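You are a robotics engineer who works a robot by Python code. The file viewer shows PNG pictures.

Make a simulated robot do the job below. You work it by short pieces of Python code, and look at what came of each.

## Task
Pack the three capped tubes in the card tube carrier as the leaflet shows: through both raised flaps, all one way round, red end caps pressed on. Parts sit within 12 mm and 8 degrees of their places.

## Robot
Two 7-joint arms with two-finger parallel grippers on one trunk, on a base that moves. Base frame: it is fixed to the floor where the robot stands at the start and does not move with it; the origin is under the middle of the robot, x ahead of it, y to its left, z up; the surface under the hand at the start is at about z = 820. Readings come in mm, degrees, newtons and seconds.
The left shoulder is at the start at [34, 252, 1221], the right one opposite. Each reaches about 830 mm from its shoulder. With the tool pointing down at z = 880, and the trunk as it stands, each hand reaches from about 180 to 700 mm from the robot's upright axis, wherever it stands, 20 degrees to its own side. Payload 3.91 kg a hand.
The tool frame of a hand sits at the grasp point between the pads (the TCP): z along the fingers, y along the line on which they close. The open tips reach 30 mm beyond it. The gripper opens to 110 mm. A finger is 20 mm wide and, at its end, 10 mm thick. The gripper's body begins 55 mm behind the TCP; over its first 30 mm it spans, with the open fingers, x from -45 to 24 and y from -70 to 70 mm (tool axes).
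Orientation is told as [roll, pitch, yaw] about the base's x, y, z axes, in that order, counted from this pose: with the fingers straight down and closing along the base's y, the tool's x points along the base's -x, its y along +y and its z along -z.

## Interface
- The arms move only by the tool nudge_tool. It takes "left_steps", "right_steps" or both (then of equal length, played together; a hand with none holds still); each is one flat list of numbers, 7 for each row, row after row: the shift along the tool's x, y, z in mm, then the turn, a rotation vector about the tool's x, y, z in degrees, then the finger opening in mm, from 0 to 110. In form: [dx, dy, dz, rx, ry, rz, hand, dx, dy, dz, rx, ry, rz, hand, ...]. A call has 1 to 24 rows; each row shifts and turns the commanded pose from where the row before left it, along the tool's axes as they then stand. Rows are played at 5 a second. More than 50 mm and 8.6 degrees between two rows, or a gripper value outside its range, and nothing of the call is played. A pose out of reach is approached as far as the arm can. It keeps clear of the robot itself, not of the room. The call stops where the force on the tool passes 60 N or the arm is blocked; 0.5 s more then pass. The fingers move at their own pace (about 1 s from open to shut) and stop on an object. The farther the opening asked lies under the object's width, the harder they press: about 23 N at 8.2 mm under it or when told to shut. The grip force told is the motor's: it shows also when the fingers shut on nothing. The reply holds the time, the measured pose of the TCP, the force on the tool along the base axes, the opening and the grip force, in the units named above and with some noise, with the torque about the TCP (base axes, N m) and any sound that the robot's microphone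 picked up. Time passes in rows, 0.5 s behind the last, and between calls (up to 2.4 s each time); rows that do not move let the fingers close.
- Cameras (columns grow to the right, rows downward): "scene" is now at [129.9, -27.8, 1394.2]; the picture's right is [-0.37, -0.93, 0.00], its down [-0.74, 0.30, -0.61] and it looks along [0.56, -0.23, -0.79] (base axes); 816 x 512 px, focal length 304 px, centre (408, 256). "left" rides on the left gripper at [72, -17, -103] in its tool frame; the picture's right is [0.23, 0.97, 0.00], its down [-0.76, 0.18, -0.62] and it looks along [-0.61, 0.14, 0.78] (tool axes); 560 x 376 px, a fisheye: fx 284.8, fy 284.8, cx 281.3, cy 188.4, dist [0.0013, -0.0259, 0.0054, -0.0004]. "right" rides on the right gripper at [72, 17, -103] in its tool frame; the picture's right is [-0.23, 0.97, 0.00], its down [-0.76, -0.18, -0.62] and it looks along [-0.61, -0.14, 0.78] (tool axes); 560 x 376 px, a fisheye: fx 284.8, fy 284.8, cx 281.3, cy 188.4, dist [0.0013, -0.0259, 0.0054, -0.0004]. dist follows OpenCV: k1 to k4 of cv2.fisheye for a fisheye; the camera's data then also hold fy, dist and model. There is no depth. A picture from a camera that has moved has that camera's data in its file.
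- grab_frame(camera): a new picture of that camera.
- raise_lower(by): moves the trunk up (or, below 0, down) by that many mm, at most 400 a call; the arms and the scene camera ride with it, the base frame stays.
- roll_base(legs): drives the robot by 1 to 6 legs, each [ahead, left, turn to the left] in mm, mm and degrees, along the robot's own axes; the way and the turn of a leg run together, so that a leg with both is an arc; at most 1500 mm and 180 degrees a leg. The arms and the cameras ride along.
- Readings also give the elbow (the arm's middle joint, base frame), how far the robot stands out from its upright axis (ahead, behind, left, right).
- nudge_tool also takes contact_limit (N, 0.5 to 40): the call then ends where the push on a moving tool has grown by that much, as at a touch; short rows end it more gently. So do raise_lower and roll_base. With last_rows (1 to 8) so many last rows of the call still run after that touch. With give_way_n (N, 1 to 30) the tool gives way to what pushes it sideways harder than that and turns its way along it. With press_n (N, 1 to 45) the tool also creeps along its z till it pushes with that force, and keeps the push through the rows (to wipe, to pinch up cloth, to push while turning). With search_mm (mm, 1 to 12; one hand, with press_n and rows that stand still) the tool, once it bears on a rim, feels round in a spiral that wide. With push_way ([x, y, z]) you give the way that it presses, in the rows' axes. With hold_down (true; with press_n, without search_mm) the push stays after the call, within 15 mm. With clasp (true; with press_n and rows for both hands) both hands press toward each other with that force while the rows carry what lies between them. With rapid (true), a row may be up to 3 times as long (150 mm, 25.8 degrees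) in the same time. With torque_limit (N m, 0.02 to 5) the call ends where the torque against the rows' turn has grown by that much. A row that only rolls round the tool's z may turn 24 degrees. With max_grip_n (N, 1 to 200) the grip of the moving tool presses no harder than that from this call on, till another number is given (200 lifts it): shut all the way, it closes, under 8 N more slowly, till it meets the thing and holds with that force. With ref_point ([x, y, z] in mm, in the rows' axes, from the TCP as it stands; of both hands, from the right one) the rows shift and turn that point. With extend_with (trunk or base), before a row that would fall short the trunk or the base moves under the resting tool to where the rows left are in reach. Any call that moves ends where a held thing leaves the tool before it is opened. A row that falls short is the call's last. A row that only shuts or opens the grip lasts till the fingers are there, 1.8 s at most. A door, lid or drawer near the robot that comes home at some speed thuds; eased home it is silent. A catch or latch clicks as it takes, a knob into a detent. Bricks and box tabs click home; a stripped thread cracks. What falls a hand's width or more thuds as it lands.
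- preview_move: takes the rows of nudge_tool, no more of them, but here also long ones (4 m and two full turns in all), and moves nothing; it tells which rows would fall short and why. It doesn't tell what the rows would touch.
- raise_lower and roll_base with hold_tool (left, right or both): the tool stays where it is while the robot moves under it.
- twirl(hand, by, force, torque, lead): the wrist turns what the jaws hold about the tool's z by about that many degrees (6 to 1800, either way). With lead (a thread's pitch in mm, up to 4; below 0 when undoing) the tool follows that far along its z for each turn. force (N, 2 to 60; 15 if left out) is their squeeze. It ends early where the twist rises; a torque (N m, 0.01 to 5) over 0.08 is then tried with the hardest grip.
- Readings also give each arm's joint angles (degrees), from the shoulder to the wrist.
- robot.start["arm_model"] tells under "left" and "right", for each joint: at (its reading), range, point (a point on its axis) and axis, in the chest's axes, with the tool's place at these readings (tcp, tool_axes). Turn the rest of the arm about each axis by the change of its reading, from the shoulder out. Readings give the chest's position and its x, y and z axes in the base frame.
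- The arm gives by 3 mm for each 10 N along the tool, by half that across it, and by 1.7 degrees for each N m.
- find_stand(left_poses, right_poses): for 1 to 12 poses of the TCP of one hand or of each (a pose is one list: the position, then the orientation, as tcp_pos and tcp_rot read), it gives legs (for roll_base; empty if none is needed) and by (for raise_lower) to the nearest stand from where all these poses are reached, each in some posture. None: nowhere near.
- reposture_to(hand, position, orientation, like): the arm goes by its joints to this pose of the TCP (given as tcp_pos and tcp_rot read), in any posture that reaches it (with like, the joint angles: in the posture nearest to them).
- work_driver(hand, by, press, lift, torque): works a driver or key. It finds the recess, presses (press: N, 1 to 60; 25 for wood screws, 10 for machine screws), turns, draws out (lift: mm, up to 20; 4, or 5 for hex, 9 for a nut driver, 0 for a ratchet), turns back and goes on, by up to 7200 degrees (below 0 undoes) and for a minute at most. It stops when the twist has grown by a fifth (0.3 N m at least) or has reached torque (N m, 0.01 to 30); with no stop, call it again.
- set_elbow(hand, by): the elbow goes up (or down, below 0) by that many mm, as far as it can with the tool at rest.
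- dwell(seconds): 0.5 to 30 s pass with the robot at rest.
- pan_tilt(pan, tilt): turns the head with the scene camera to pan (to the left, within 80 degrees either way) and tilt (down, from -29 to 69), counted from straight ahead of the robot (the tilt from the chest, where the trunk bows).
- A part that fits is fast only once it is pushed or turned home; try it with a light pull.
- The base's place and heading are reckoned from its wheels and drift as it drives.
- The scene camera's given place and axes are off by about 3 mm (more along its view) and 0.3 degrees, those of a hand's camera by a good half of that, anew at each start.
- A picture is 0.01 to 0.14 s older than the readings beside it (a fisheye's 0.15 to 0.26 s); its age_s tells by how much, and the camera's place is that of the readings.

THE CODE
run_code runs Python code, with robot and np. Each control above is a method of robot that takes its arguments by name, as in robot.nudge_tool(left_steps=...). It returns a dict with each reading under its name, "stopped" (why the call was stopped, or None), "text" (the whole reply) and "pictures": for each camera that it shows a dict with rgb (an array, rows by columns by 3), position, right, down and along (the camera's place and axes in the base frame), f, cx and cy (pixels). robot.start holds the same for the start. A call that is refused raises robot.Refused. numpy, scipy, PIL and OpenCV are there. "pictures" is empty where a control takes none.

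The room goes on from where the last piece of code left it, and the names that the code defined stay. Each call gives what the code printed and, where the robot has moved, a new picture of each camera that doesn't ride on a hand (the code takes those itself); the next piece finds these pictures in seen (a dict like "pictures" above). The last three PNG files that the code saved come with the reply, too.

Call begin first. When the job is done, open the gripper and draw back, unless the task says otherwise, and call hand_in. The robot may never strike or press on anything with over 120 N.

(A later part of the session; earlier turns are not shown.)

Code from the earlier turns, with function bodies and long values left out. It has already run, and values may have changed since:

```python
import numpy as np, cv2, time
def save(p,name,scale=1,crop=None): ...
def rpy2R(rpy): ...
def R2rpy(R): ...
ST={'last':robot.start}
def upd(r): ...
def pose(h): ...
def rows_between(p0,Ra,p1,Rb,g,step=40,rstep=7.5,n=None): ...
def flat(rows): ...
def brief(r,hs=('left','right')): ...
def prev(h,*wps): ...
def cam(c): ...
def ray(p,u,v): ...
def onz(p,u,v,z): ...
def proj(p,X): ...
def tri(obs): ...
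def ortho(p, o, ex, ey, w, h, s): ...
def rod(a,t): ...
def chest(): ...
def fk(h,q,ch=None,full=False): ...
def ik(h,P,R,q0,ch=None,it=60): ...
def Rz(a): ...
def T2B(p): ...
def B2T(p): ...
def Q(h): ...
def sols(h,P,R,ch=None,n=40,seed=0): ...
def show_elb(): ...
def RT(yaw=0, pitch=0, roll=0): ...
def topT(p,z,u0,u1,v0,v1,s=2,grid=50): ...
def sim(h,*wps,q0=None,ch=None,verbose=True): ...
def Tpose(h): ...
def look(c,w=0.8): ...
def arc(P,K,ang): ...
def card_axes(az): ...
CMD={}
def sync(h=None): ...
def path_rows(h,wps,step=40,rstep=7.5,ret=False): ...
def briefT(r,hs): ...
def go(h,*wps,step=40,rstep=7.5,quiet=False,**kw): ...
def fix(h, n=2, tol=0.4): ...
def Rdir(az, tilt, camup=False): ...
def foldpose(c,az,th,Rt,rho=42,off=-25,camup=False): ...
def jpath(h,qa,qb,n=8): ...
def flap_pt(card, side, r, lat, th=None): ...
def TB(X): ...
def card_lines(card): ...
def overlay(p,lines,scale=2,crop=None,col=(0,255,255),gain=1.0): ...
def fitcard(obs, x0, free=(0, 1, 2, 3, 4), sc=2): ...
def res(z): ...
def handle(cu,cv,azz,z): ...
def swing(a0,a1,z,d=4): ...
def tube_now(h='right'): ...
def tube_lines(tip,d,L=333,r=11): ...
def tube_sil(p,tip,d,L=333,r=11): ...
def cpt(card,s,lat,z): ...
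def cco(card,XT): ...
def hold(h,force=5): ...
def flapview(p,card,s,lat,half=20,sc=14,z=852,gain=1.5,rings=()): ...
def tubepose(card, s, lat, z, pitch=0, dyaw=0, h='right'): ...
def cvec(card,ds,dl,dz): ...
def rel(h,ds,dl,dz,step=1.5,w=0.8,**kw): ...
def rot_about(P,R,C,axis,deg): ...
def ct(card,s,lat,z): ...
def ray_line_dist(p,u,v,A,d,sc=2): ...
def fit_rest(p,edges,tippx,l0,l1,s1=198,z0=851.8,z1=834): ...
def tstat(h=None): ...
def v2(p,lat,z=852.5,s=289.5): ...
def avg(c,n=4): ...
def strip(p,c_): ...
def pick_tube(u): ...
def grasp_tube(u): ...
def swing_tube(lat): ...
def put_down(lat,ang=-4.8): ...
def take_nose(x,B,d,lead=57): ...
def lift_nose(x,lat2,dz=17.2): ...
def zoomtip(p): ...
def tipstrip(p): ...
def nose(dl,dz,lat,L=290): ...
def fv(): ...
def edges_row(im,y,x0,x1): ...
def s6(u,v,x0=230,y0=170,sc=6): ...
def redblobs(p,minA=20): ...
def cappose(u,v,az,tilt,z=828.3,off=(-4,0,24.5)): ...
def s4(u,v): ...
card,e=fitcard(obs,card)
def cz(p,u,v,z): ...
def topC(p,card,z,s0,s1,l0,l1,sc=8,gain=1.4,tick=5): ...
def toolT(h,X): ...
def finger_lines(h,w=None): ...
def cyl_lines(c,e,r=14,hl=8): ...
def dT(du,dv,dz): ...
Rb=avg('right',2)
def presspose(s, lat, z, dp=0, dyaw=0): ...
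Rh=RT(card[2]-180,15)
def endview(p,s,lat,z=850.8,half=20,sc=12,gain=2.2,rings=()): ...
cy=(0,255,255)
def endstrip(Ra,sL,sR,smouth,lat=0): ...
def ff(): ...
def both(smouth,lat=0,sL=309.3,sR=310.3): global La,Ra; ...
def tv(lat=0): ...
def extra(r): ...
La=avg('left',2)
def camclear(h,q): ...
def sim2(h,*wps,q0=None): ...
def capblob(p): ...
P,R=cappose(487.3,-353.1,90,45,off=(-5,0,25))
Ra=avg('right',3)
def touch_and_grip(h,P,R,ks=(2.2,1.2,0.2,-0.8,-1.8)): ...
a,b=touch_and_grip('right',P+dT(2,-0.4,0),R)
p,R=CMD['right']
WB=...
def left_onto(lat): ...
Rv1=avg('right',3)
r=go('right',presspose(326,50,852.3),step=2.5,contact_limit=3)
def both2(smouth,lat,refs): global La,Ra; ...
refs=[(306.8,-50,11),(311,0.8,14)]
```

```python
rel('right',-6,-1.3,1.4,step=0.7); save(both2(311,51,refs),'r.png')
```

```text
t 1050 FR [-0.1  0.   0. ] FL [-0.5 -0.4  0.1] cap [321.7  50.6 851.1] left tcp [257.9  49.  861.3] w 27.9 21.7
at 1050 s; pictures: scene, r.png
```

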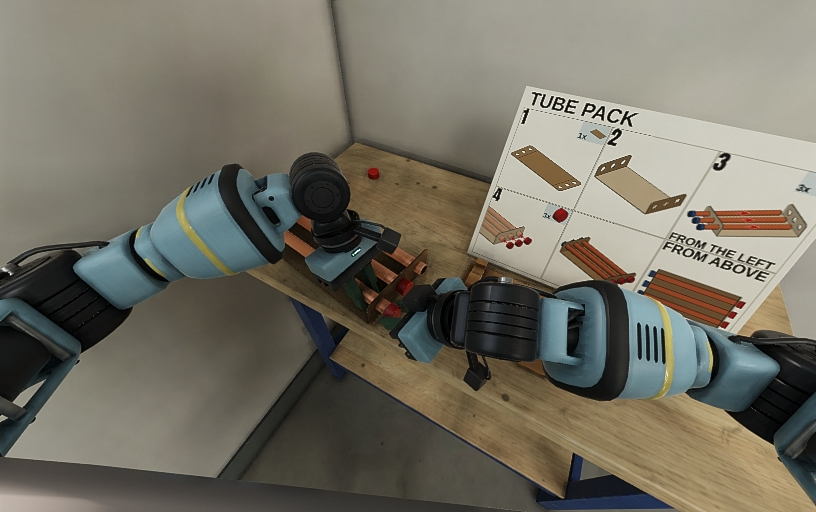

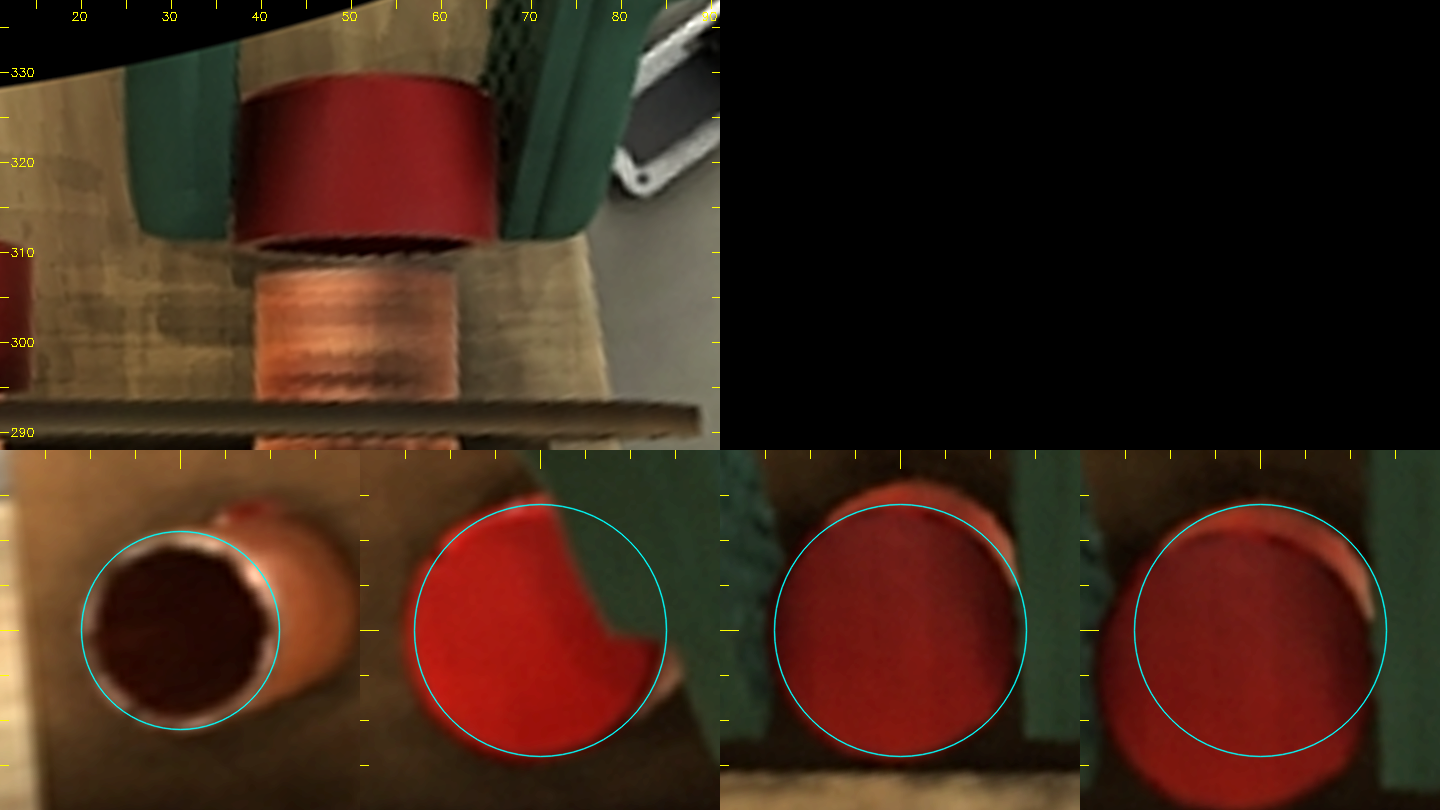

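```python
def push_on(lat,dl0=0,dz0=0,n=13,flim=6.5):
    ims=[]; snap=False
    for i in range(n):
        r=rel('right',-2,dl0 if i==0 else 0,dz0 if i==0 else 0,step=0.5,w=1); extra(r); extra(ST['last']); ff(); ims.append(tv(lat))
        snap|=('snap' in r['text']) or ('snap' in ST['last']['text'])
        if np.linalg.norm(ST['last']['right_mean force'])>flim: break
    k=np.unique(np.linspace(0,len(ims)-1,6).round().astype(int)); ims=[ims[i] for i in k]; ims+=[ims[-1]*0]*(-len(ims)%3)
    save(np.vstack([np.hstack(ims[i:i+3]) for i in range(0,len(ims),3)]),'l.png'); return snap
print(push_on(51,-0.5,-0.1))
```

```text
t 1052 FR [ 0.  -0.2  0. ] FL [ 0.1 -0.   0.1] cap [319.3  50.7 851.7] left tcp [257.9  49.  861.3] w 27.9 21.7
t 1054 FR [-0.2  0.1 -0.2] FL [0.1 0.1 0. ] cap [316.1  50.3 852.6] left tcp [257.9  49.  861.3] w 27.9 21.7
t 1056 FR [ 0.1 -0.1  0.1] FL [0.2 0.1 0.4] cap [314.4  49.7 850.9] left tcp [257.9  49.  861.3] w 27.9 21.7
t 1059 FR [ 0.1 -0.4  0.1] FL [0.1 0.3 0. ] cap [313.8  48.4 851.5] left tcp [257.9  49.  861.3] w 27.9 21.7
t 1061 FR [ 0.5 -1.  -0.3] FL [-0.   0.5  0.1] cap [309.4  51.4 852.6] left tcp [257.8  49.  861.3] w 27.9 21.7
t 1063 FR [ 0.  -0.1  0.1] FL [-0.3  0.5 -0.2] cap [308.5  49.4 851.9] left tcp [257.9  49.  861.3] w 27.9 21.7
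t 1066 FR [ 0.1 -0.1  0.3] FL [0.  0.3 0. ] cap [305.   50.2 851.9] left tcp [257.9  49.  861.3] w 27.9 21.7
t 1068 FR [ 1.1 -0.6  0.3] FL [-0.7  0.3 -0.1] cap [303.7  50.2 851.4] left tcp [257.7  48.9 861.4] w 27.9 21.7
   >> heard: snap
t 1070 FR [ 4.5 -0.5  0.2] FL [-4.   0.1  0.1] cap [304.3  49.4 851.6] left tcp [255.9  49.9 861.4] w 27.9 21.7
t 1072 FR [ 7.2 -0.2  0.1] FL [-7.2  0.2  0. ] cap [301.8  49.9 851.4] left tcp [254.4  48.8 861. ] w 27.9 21.7
True
at 1072 s; pictures: scene, l.png
```

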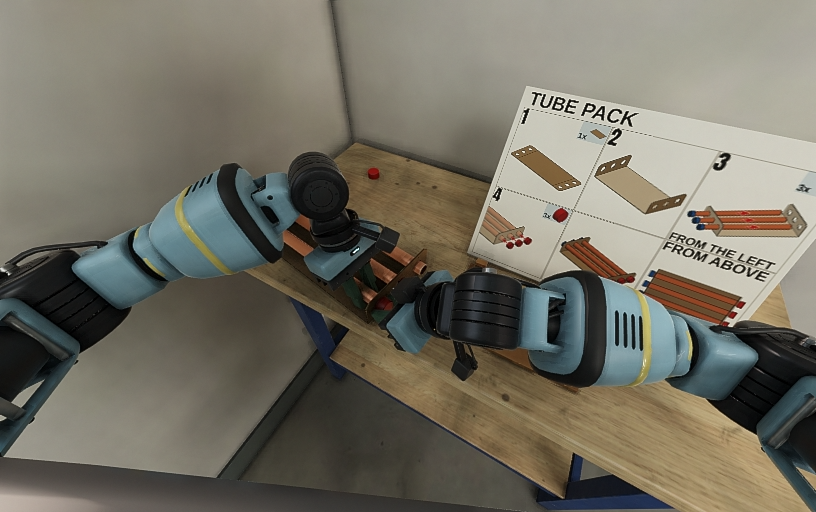

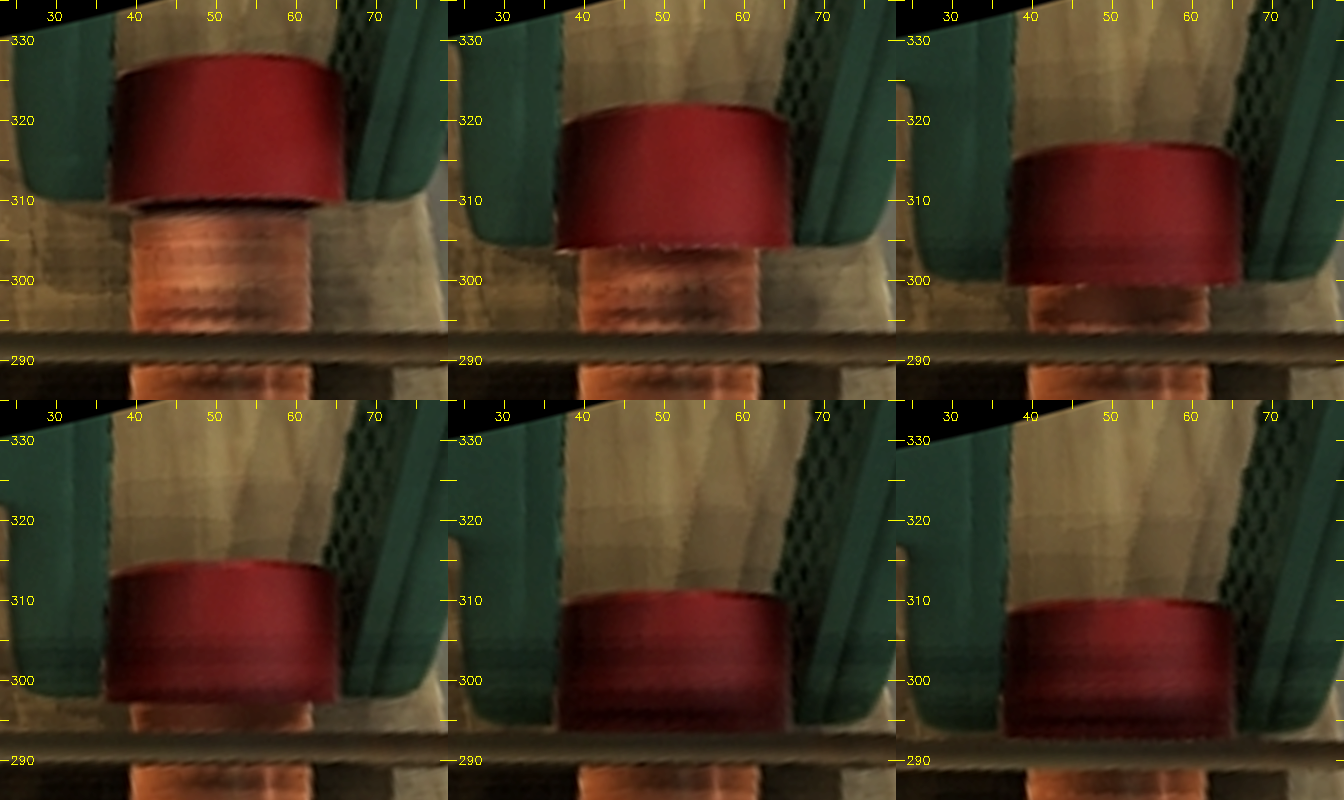

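```python
def pull_release(lat):
    for ds in (4,2,1.5,1.5,1):
        r=rel('right',ds,0,0,step=0.5,w=1); extra(r); ff()
        if ST['last']['right_mean force']@cvec(card,1,0,0)<-2.8: break
    r=rel('right',-2.2,0,0,step=0.5,w=1); ff()
    go('right',(None,None,37),quiet=True); upd(robot.dwell(seconds=1))
    rel('right',22,0,0,step=2.5); rel('right',15,0,45,step=5); ff()
    go('left',(None,None,33),quiet=True); upd(robot.dwell(seconds=1))
    La=avg('left',2); save(topC(La,card,850.8,270,335,-70,70,8),'l.png')
    rel('left',-8,0,75,step=5)
pull_release(51)
P,R=cappose(713,365,16,35,off=(-5,0,25))
WL=[(T2B([470,230,950]),RT(40,-10)),(T2B([520,270,950]),RT(-25,-22)),(T2B([560,300,950]),RT(-100,0,20)),(T2B([610,330,950]),RT(-164,35)),(P+dT(-15,-4,60),R),(P,R)]
sim2('left',*WL); prev('left',*WL)
```

```text
t 1075 FR [ 0.2 -2.2  0.2] FL [-1.1  1.8  0.1] cap [304.8  50.6 852.6] left tcp [256.6  50.7 861.3] w 27.9 21.7
t 1077 FR [-3.8 -1.7 -0. ] FL [2.7 1.9 0.6] cap [305.1  50.4 851.4] left tcp [257.5  50.1 862.3] w 27.9 21.7
t 1079 FR [ 1.  -2.   0.2] FL [-0.3  1.9  0.1] cap [304.8  50.2 851.9] left tcp [255.9  50.1 860.5] w 27.9 21.7
t 1087 FR [0.3 0.1 0.2] FL [-0.2  0.2  0.1] cap [340.3  50.9 896.1] left tcp [256.1  49.8 860.4] w 37.1 21.7
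ok [109.4  26.8 -74.   91.4  72.1 -99.8  76.7] elbow [ 190.5  373.4 1077.6] wrist [ 444.7  208.8 1137.1] camclear 999
ok [107.6  32.1 -71.4  82.2  79.6 -79.2  -1.5] elbow [ 166.3  393.6 1072. ] wrist [ 455.5  300.1 1126.2] camclear 93
ok [112.7  26.1 -77.3  68.1  79.  -77.5 -83.1] elbow [ 195.2  371.  1093.5] wrist [ 496.   311.2 1128.6] camclear 91
ok [ 115.6   24.4  -87.1   66.    65.9  -61.9 -141.3] elbow [ 203.2  363.7 1104.3] wrist [ 505.3  300.  1105.7] camclear 999
ok [ 108.    17.   -88.4   49.2   47.6  -35.4 -134.9] elbow [ 226.3  328.3 1059.9] wrist [ 531.4  313.2 1015.7] camclear 999
ok [ 103.1    7.4  -88.4   28.9   54.6  -25.  -145.8] elbow [ 249.4  277.6 1030.8] wrist [546.2 317.1 955.7] camclear 999
every row is in reach
at 1093 s; pictures: scene, l.png
```

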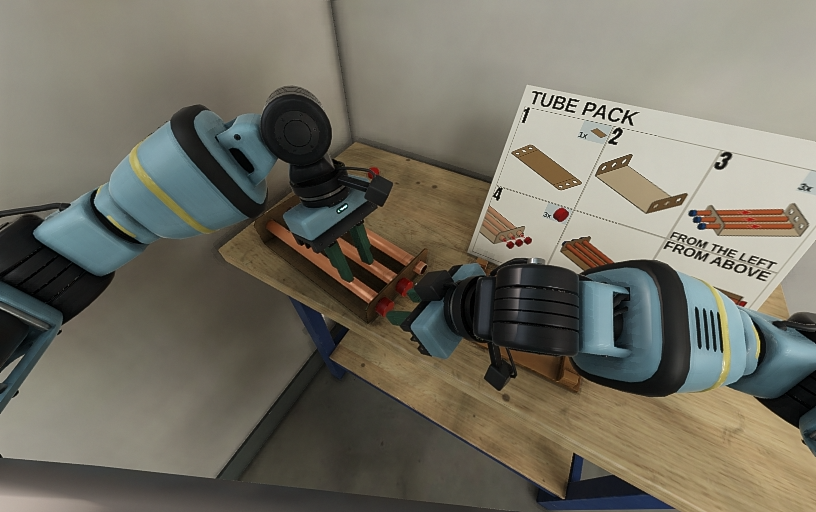

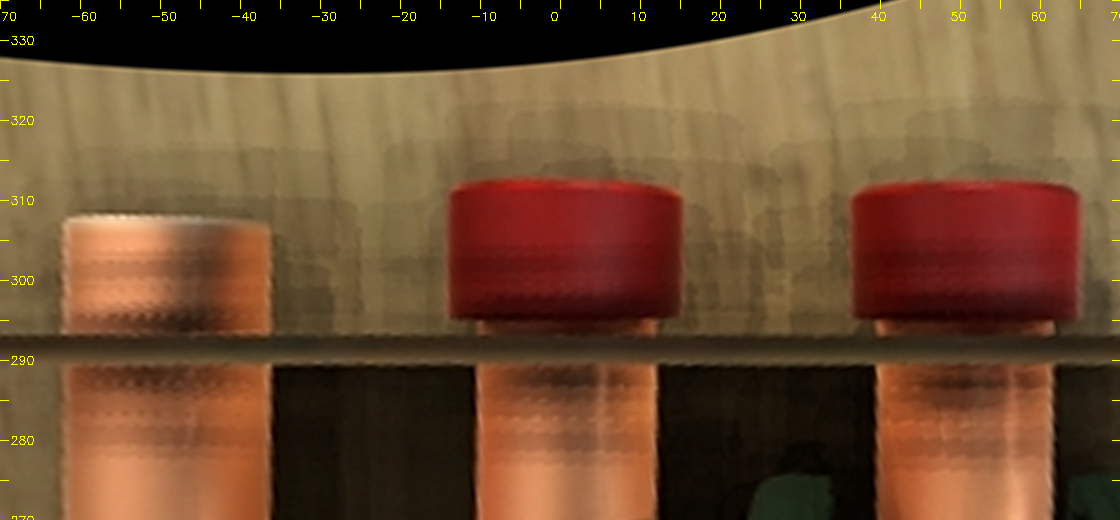

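```python
WL[0]=WL[0]+(44,)
go('left',*WL[:-1],step=13,rstep=5); upd(robot.dwell(seconds=1)); show_elb()
La=avg('left',3); save(overlay(La,finger_lines('left')+card_lines(card),gain=1.2),'l.png')
for c,st in redblobs(La,200): print(np.round(c,1),st,B2T(onz(La,*c,829)))
```

```text
t=1106.5 stopped=None
 left T pos [682.2 357.6 902.1] rot [   0.2   54.3 -163.6] F(T) [-0.3 -0.3 -0.4] Tq [-0.01, 0.01, 0.0] w 43.5 gf 0.0 elbow [ 230.9  324.  1055.1]
elbows(T) L [ 227.9  322.7 1056.8] R [ 465.  -341.4  976.7] qL [108.0, 16.3, -88.4, 47.5, 49.3, -35.2, -136.6] qR [89.5, 29.3, -75.5, 128.9, 42.4, -68.9, 38.9] base [-48.3, -112.4, -0.2] chest [0.7, -113.1, 1127.0]
[272.8 167.1] [ 253  147   40   43 1279] [712.6 362.7 829. ]
at 1107 s; pictures: scene, l.png
```

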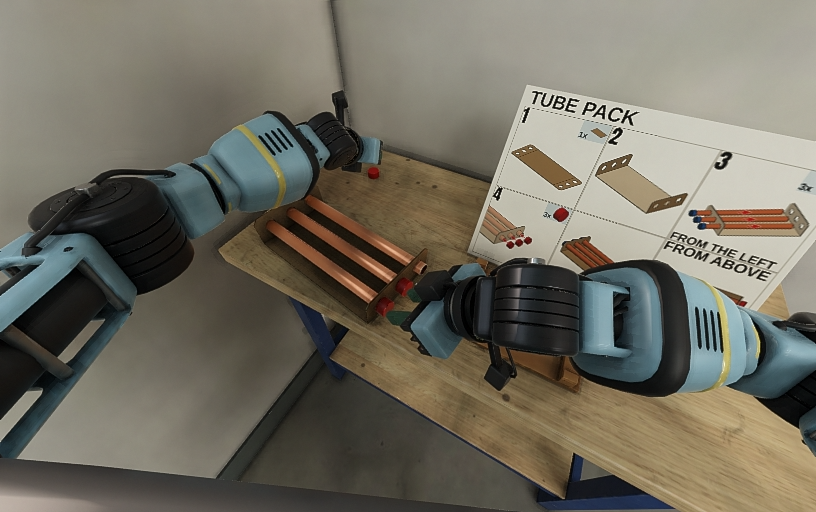

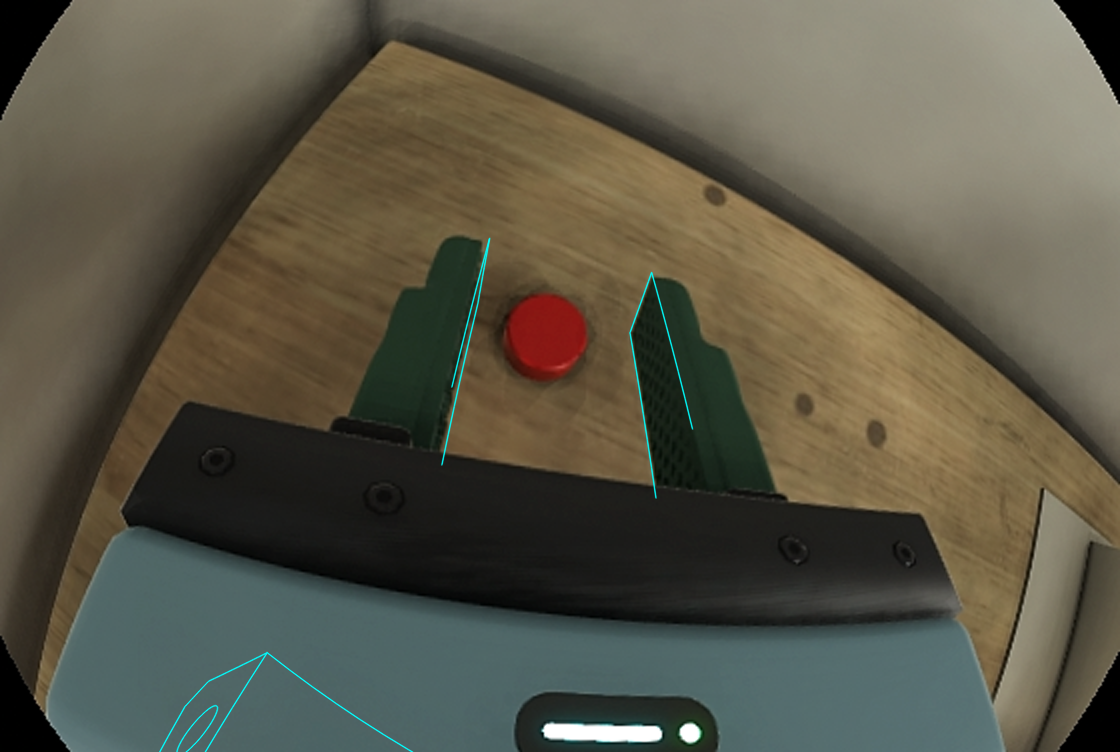

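```python
P,R=cappose(712.6,362.7,16,35,off=(-5,0,25))
r=go('left',(P+[0,0,22],R),step=3,contact_limit=3,quiet=True); upd(robot.dwell(seconds=.7))
if not r['stopped']: r=go('left',(P+[0,0,4],R),step=2,contact_limit=3); upd(robot.dwell(seconds=.8))
La=avg('left',3); print(capblob(La),Tpose('left'),B2T(onz(La,*capblob(La)[0],829)),B2T(P))
save(overlay(La,finger_lines('left'),gain=1.3,scale=6,crop=(190,80,400,250)),'l.png')
save(overlay(avg('scene',2),[],scale=5,crop=(230,100,460,330),gain=1.3),'s.png')
```

```text
t=1113.5 stopped=None
 left T pos [697.3 358.3 845.6] rot [   0.1   54.3 -163.8] F(T) [ 0.   0.7 -0.2] Tq [0.01, -0.04, 0.02] w 43.5 gf 0.1 elbow [ 251.4  276.1 1031.2]
(array([281. , 156.3]), array([ 255,  128,   56,   60, 2575], dtype=int32)) (array([697.3, 358.4, 845.5]), array([   0.1,   54.3, -163.8])) [711.8 361.6 829. ] [695.7 357.8 846.7]
at 1114 s; pictures: scene, l.png, s.png
```

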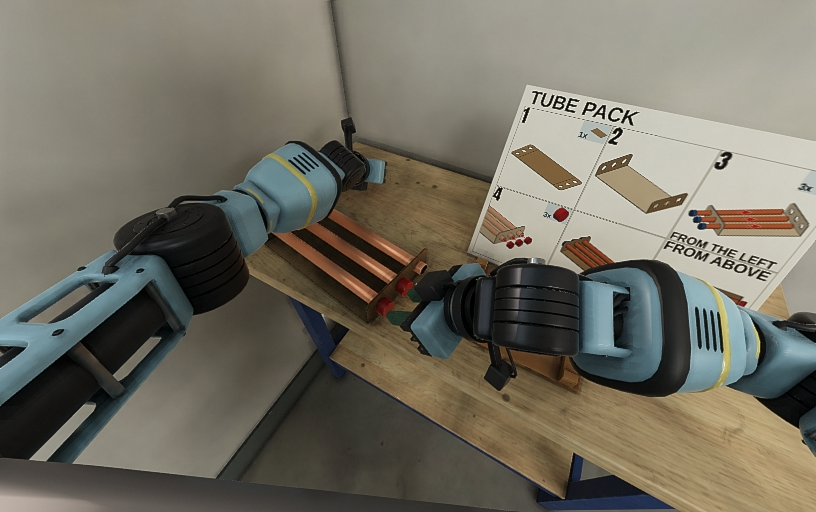

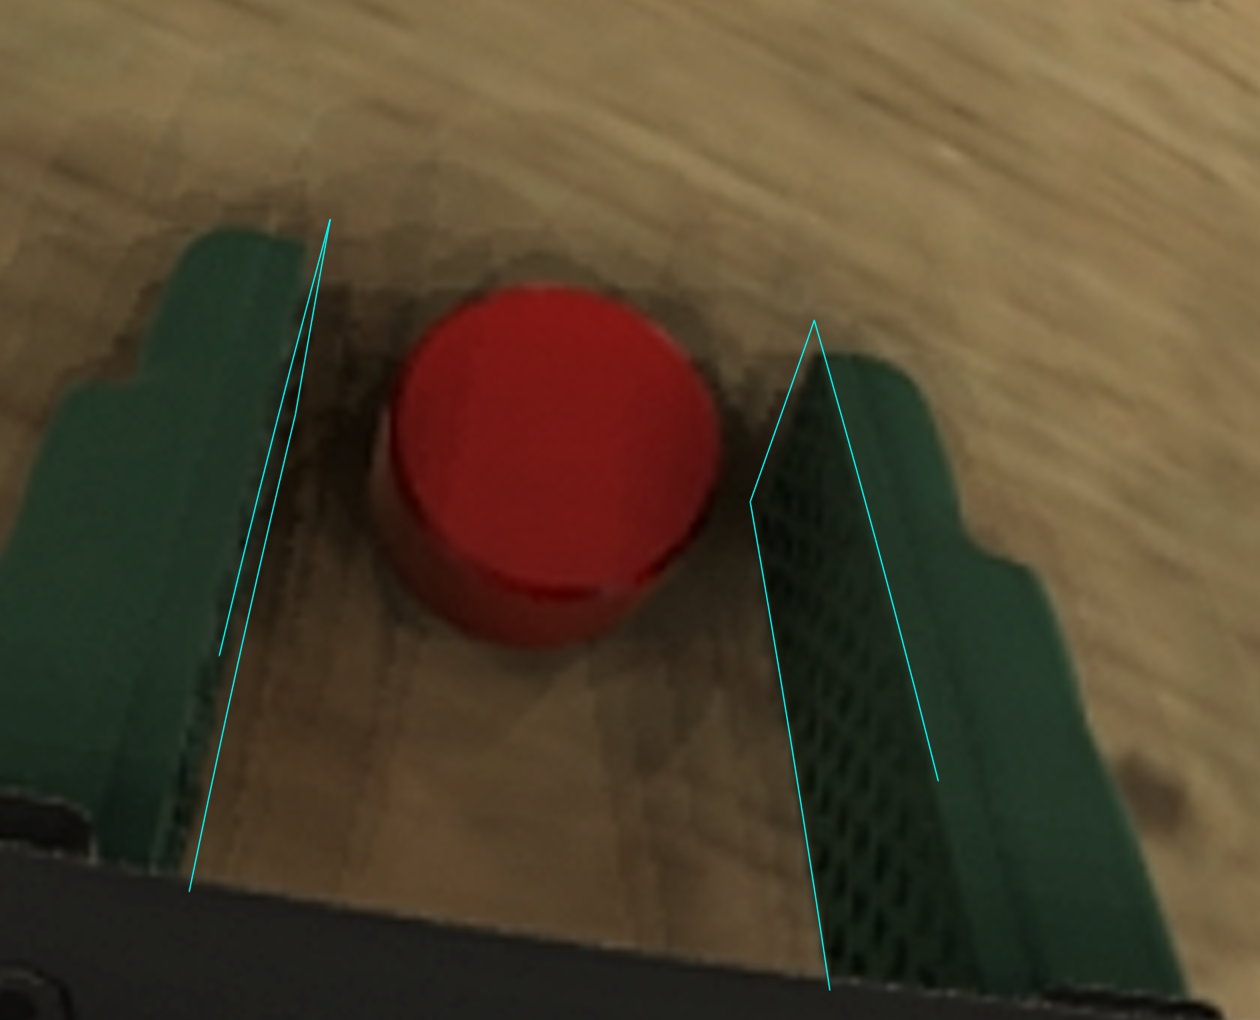

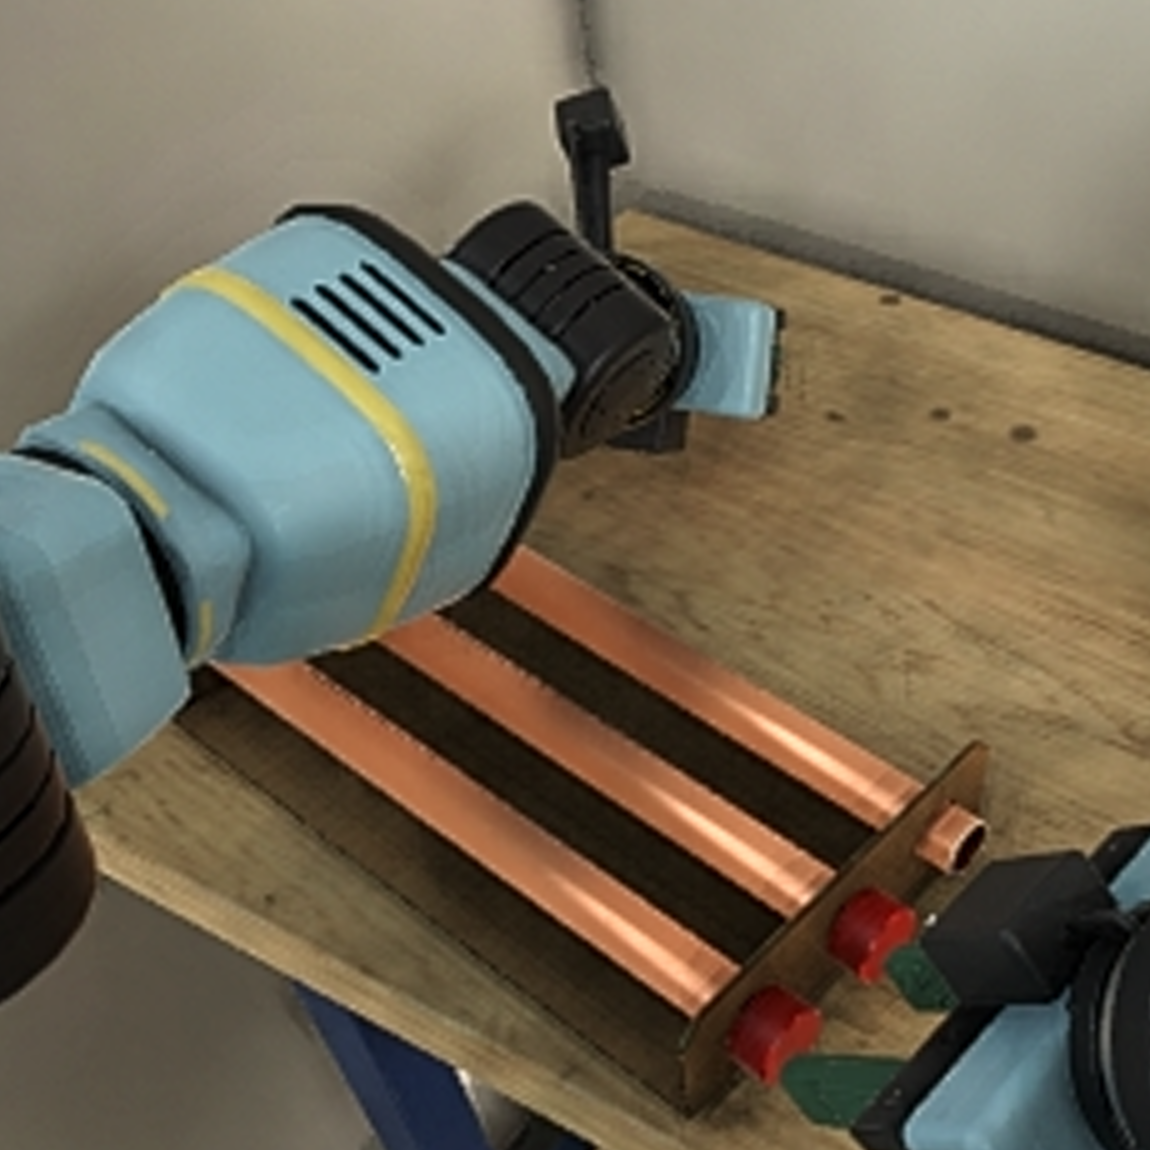

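```python
go('left',(None,None,33),quiet=True); go('left',(None,None,0),quiet=True); r=upd(robot.dwell(seconds=1)); briefT(r,('left',)); print(r['left_mean force'])
zg=Tpose('left')[0][2]
p,R=CMD['left']; go('left',(p+dT(-5,-2,18),R),step=2,quiet=True); upd(robot.dwell(seconds=.7)); a=avg('left',2); print(capblob(a))
P2,R2=cappose(695,168,3,35,off=(-5,0,25))
sim2('left',(P2+[0,0,40],R2),(P2,R2))
go('left',(p+dT(-20,-20,40),R),(P2+[0,0,40],R2),step=9,rstep=3); upd(robot.dwell(seconds=.8)); show_elb()
b=avg('left',2); print(capblob(b),zg,B2T(P2+[0,0,40]))
save(np.hstack([overlay(q,[],gain=1.3,scale=4,crop=(215,90,345,220)) for q in (a,b)]),'l.png')
```

```text
t=1116.5 stopped=None
 left T pos [697.3 358.5 845.6] rot [   0.1   54.3 -163.8] F(T) [-0.4 -0.7  0.7] Tq [-0.01, -0.02, 0.03] w 27.7 gf 22.8 elbow [ 251.4  276.1 1031.2]
[0.01, -0.04, -0.12]
(array([279. , 156.1]), array([ 255,  127,   52,   61, 2429], dtype=int32))
ok [ 104.9    9.5  -89.2   63.7   35.4  -41.7 -123.9] elbow [ 245.7  289.4 1039.9] wrist [522.  158.9 995.7] camclear 999
ok [ 101.3    7.9  -90.1   59.7   31.6  -38.  -122.2] elbow [ 244.7  279.  1019. ] wrist [522.  158.9 955.7] camclear 999
t=1124.6 stopped=None
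 left T pos [679.6 165.8 884.4] rot [   0.2   54.9 -176.5] F(T) [ 0.4 -0.2 -0.3] Tq [0.0, -0.02, 0.04] w 27.7 gf 23.5 elbow [ 246.   287.3 1042.8]
elbows(T) L [ 246.2  287.8 1041.4] R [ 466.3 -343.4  976.5] qL [104.4, 9.0, -89.4, 62.7, 35.4, -41.3, -123.8] qR [89.1, 29.3, -75.8, 128.7, 42.1, -68.5, 38.8] base [-48.3, -112.4, -0.2] chest [1.2, -114.2, 1129.8]
(array([279. , 155.6]), array([ 255,  127,   52,   60, 2397], dtype=int32)) 845.6000000000003 [677.4 167.1 886.7]
at 1125 s; pictures: scene, l.png
```

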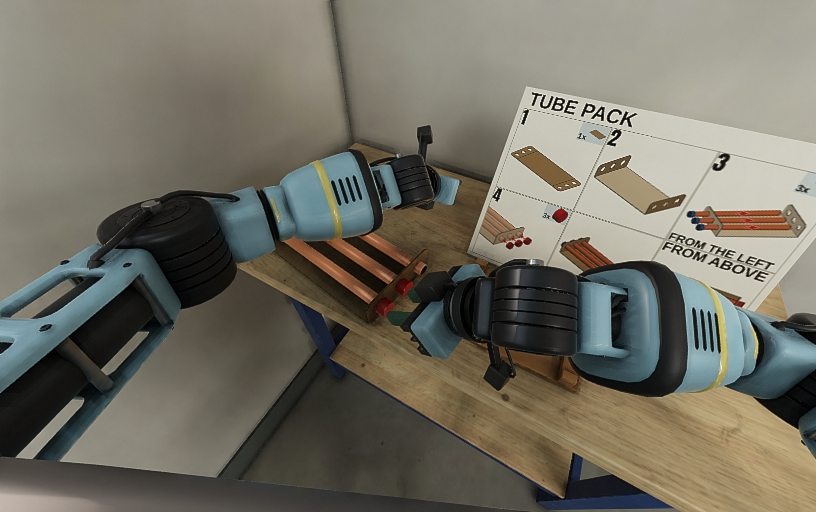

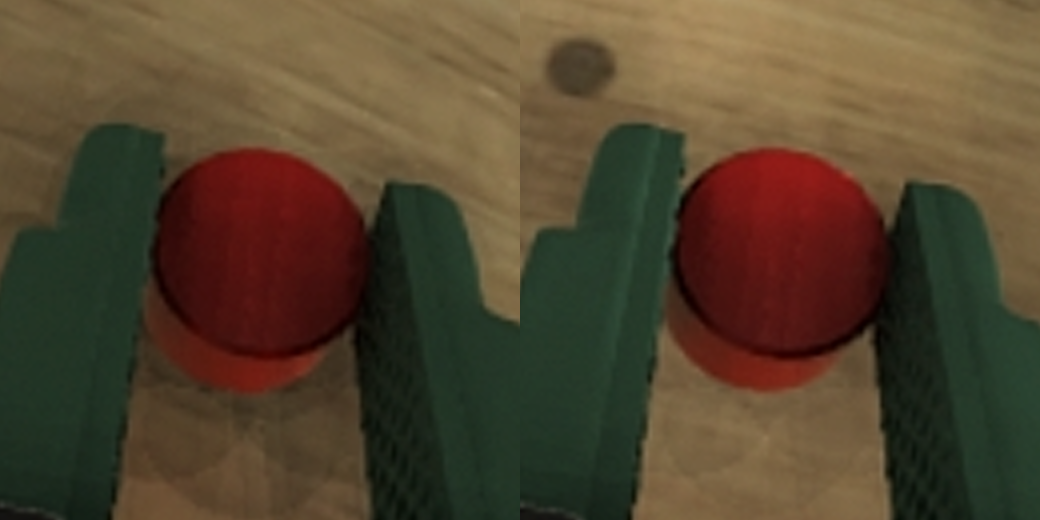

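```python
r=go('left',(P2+[0,0,8],R2),step=2.5,contact_limit=3); upd(robot.dwell(seconds=.8))
if not r['stopped']:
    for k in (5,3.5,2.3,1.2,0.2,-0.8,-1.8):
        go('left',(P2+[0,0,k],R2),step=0.6,quiet=True); r=upd(robot.dwell(seconds=1)); print(k,Tpose('left')[0],r['left_mean force'])
        if r['left_mean force'][2]>0.7: break
    if r['left_mean force'][2]>0.7:
        go('left',(None,None,32),quiet=True); go('left',(None,None,42),quiet=True); upd(robot.dwell(seconds=.8))
        p,R=CMD['left']; go('left',(p+[0,0,25],R),step=2.5,quiet=True); go('left',(p+dT(-15,0,60),R),step=6,quiet=True); upd(robot.dwell(seconds=.8))
La=avg('left',3); save(overlay(La,card_lines(card),gain=1.2),'l.png')
for c,st in redblobs(La,200): print(np.round(c,1),st,B2T(onz(La,*c,829)))
```

```text
t=1128.3 stopped=None
 left T pos [678.9 168.4 852.7] rot [   0.2   54.9 -176.5] F(T) [-1.4 -1.1 -0.2] Tq [0.02, -0.03, -0.03] w 27.7 gf 23.7 elbow [ 246.2  277.3 1024.3]
5 [677.3 168.  849.5] [-0.22, -0.08, 0.0]
3.5 [676.7 166.9 849. ] [0.04, -0.01, 0.06]
2.3 [678.3 167.1 845.5] [0.21, -0.53, 1.18]
[268.3 168.9] [ 249  149   40   42 1254] [693.6 169.1 829. ]
at 1142 s; pictures: scene, l.png
```

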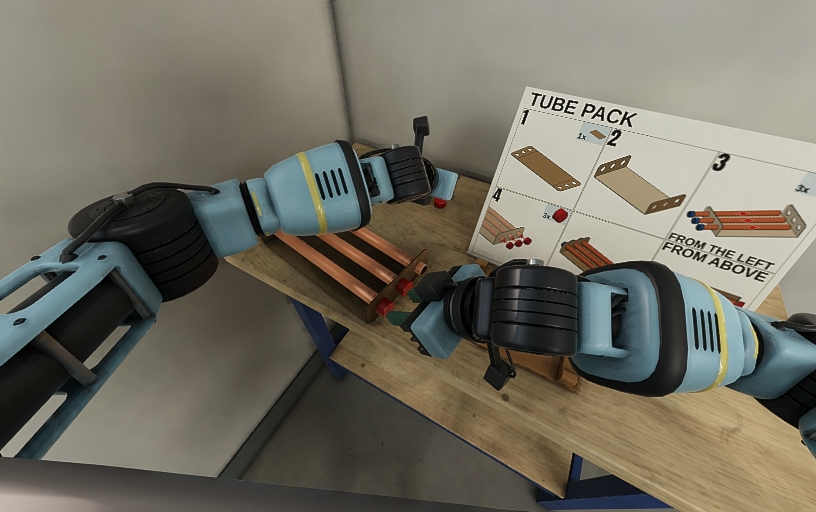

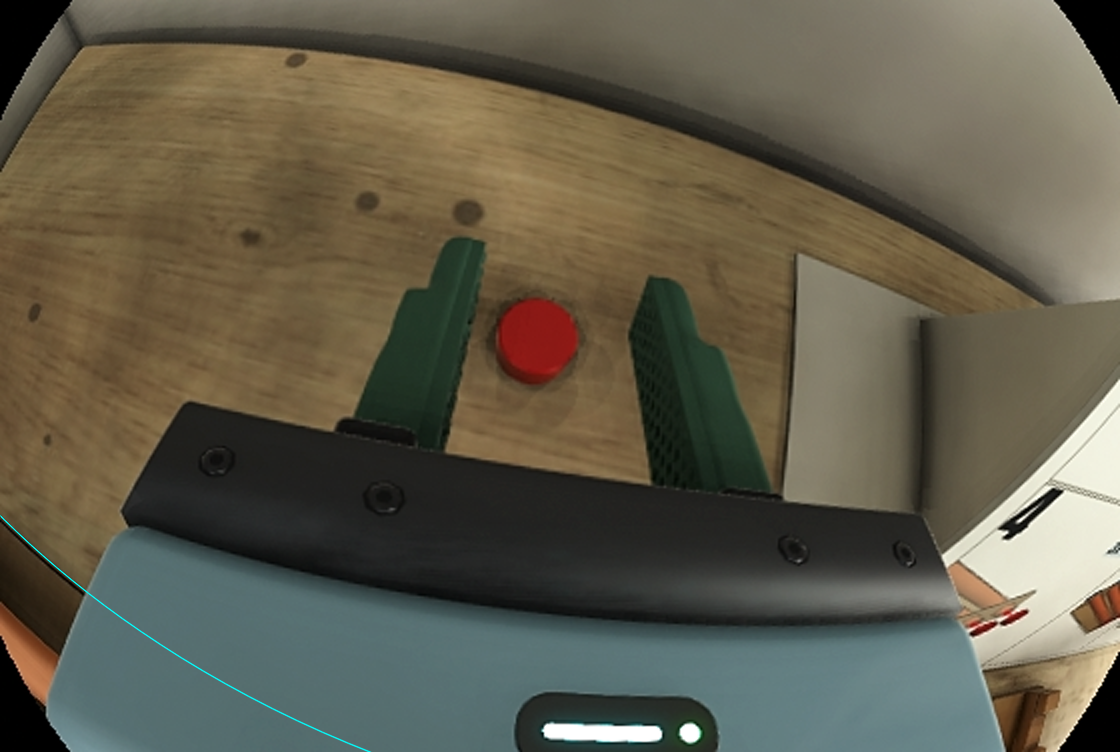

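```python
WLb=[(T2B([620,260,955]),RT(-164,35),33),(T2B([560,300,950]),RT(-100,0,20)),(T2B([520,290,955]),RT(-25,-22)),(T2B([450,325,960]),RT(60,0))]
sim2('left',*WLb)
r=go('left',*WLb,step=14,rstep=5.5); upd(robot.dwell(seconds=.6))
P,R=cappose(693.6,169.1,10,45,off=(-5,0,25))
WR=[(T2B([420,50,960]),RT(120,-20),44),(T2B([460,60,975]),RT(170,10)),(T2B([560,140,975]),RT(195,35)),(P+dT(-12,-2,50),R)]
sim2('right',*WR,(P,R))
if not r['stopped']:
    go('right',*WR,step=14,rstep=5); upd(robot.dwell(seconds=1))
Ra=avg('right',3); save(overlay(Ra,finger_lines('right'),gain=1.3),'r.png'); c,st=capblob(Ra); print(c,st,B2T(onz(Ra,*c,830)))
```

```text
ok [ 114.8   18.6  -85.7   68.6   61.1  -66.3 -133.3] elbow [ 225.7  336.7 1103.1] wrist [ 515.2  229.9 1110.7] camclear 999
ok [109.9  25.7 -72.9  68.1  75.8 -79.7 -83.8] elbow [ 196.   368.1 1084. ] wrist [ 496.2  311.3 1128.7] camclear 999
ok [104.4  32.2 -65.3  80.1  77.2 -82.7  -5.4] elbow [ 163.6  392.5 1061.5] wrist [ 455.5  320.2 1131.2] camclear 88
ok [ 105.9   33.1  -64.6   81.    76.4 -106.4   79.5] elbow [ 160.6  396.7 1070.3] wrist [ 450.   324.8 1150.1] camclear 88
t=1153.9 stopped=None
 left T pos [451.4 325.  958.3] rot [ 0.4  0.2 59.9] F(T) [0.1 0.2 0.3] Tq [0.0, 0.01, 0.01] w 33.0 gf 0.1 elbow [ 164.4  401.2 1079.5]
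ok [109.6  25.3 -76.1 106.7  90.7 -82.7 -15.8] elbow [ 495.9 -305.6 1077.7] wrist [ 452.4   -6.2 1138.6] camclear 88
ok [121.5  13.5 -86.2  95.8  84.4 -98.5 -64.4] elbow [ 486.  -236.3 1138.1] wrist [ 427.3   65.8 1162.1] camclear 83
ok [124.3   6.  -95.9  81.1  61.6 -82.8 -92.8] elbow [ 470.8 -195.8 1149.8] wrist [ 454.6  111.8 1130.6] camclear 98
ok [ 115.3   -3.3 -102.9   51.5   49.7  -66.6  -96.7] elbow [ 446.4 -148.1 1093.8] wrist [ 535.2  141.3 1033.8] camclear 999
ok [ 109.8   -7.1 -104.5   41.1   48.1  -60.1  -98.4] elbow [ 430.4 -131.4 1062.1] wrist [547.2 143.3 983.8] camclear 999
t=1163.6 stopped=None
 right T pos [665.5 164.8 897.9] rot [   0.1   44.9 -169.6] F(T) [-0.2 -0.4 -0.4] Tq [-0.02, -0.01, 0.01] w 44.0 gf 0.0 elbow [ 445.2 -146.5 1091.5]
[292.3 149.6] [ 272  129   41   42 1380] [694.4 168.2 830. ]
at 1165 s; pictures: scene, r.png
```

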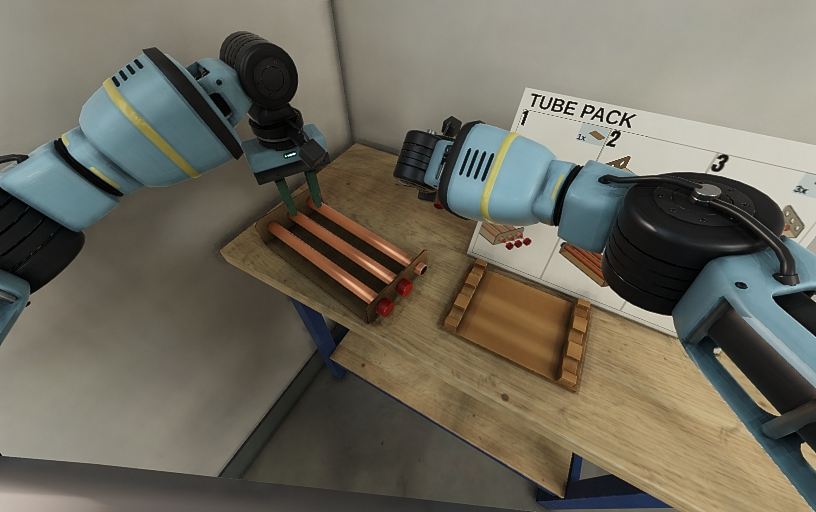

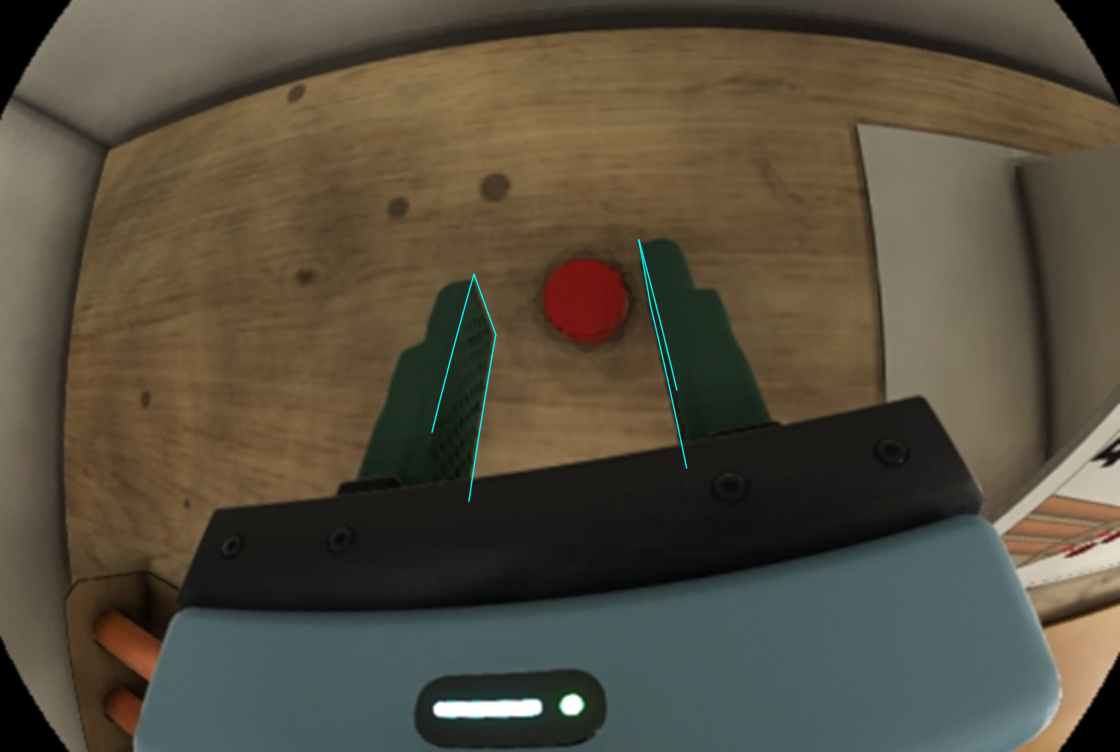

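```python
P,R=cappose(694.2,168.5,10,45,off=(-5,0,25))
go('right',(P+[0,0,20],R),step=4,quiet=True); upd(robot.dwell(seconds=.7))
r=go('right',(P+[0,0,4.5],R),step=2,contact_limit=3); upd(robot.dwell(seconds=.8))
Ra=avg('right',3); c,st=capblob(Ra); print(c,st,Tpose('right'))
err=onz(Ra,*c,832)-onz(Ra,281.8,153,832); print('err',B2T(err)-B2T([0,0,0]))
if not r['stopped'] and np.linalg.norm(err)<5:
    a,b=touch_and_grip('right',P+err*0.9,R)
    save(np.hstack([overlay(q,[],gain=1.5,scale=4,crop=(215,90,345,220)) for q in (a,b,Rb)]),'r.png')
```

```text
t=1169.5 stopped=None
 right T pos [677.8 166.9 850.7] rot [   0.1   44.9 -169.6] F(T) [0.1 0.4 0. ] Tq [-0.01, 0.01, -0.02] w 44.0 gf 0.1 elbow [ 434.8 -132.2 1064.8]
[284.8 149.6] [ 257  123   57   55 2367] (array([677.8, 166.8, 850.8]), array([   0.1,   44.9, -169.7]))
err [ 1.8 -1.5  0. ]
2.2 [677.9 164.8 848.3] [0.18, 0.03, 0.21]
1.2 [677.9 164.7 848. ] [0.5, -0.4, 2.33]
[680.5 165.1 849.6] [-0.09, -0.15, 0.26]
(array([281., 153.]), array([ 253,  126,   56,   56, 2444], dtype=int32))
t=1178.0 stopped=None
 right T pos [680.4 165.2 849.6] rot [   0.1   44.9 -169.7] F(T) [-0.9  0.   0. ] Tq [0.02, 0.0, 0.02] w 28.2 gf 23.2 elbow [ 433.8 -132.8 1062.3]
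[0.19, -0.04, -0.21]
(array([281.2, 152.8]), array([ 255,  126,   53,   56, 2288], dtype=int32))
at 1181 s; pictures: scene, r.png
```

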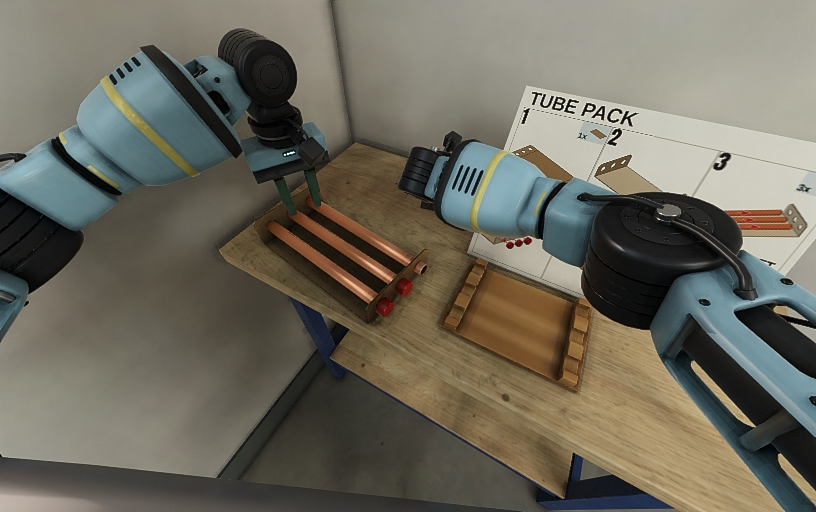

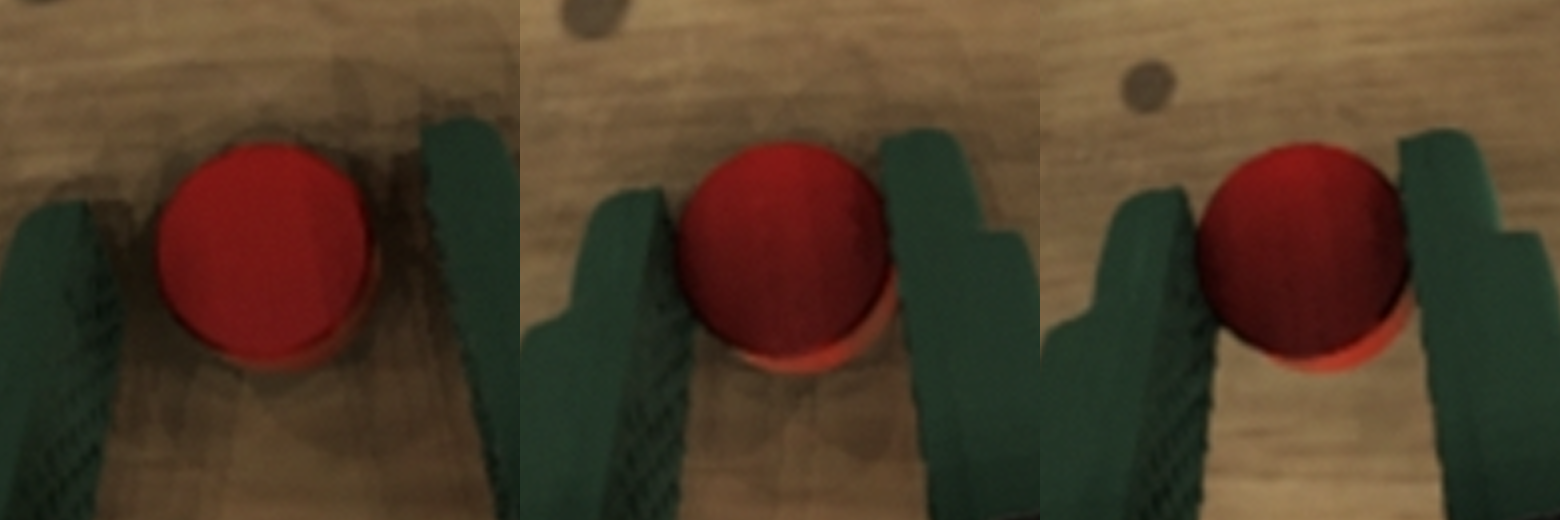

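```python
p,R=CMD['right']
WP=[(p+dT(-20,0,60),R),(T2B([560,130,975]),RT(195,35)),(T2B([460,60,975]),RT(170,10)),(T2B([440,50,960]),RT(120,-20)),presspose(370,-45,900)]
r=go('right',*WP,step=13,rstep=5); upd(robot.dwell(seconds=.6)); show_elb()
go('left',(cpt(card,200,-40,950),RT(75,8)),step=14,rstep=4,quiet=True)
left_onto(-49.3)
```

```text
t=1191.0 stopped=None
 right T pos [462.7  24.8 910.1] rot [ -0.3 -45.3  81. ] F(T) [ 0.3 -0.4 -0.9] Tq [0.03, -0.01, 0.0] w 28.2 gf 23.3 elbow [ 465.7 -413.4  995.3]
elbows(T) L [ 158.5  398.1 1080.6] R [ 464.  -410.8  998.6] qL [108.9, 33.5, -69.1, 80.1, 79.5, -104.1, 79.8] qR [89.5, 42.0, -70.9, 123.1, 55.6, -57.9, 22.2] base [-48.3, -112.4, -0.2] chest [0.8, -114.1, 1127.6]
at 1199 s; pictures: scene, l0.png
```

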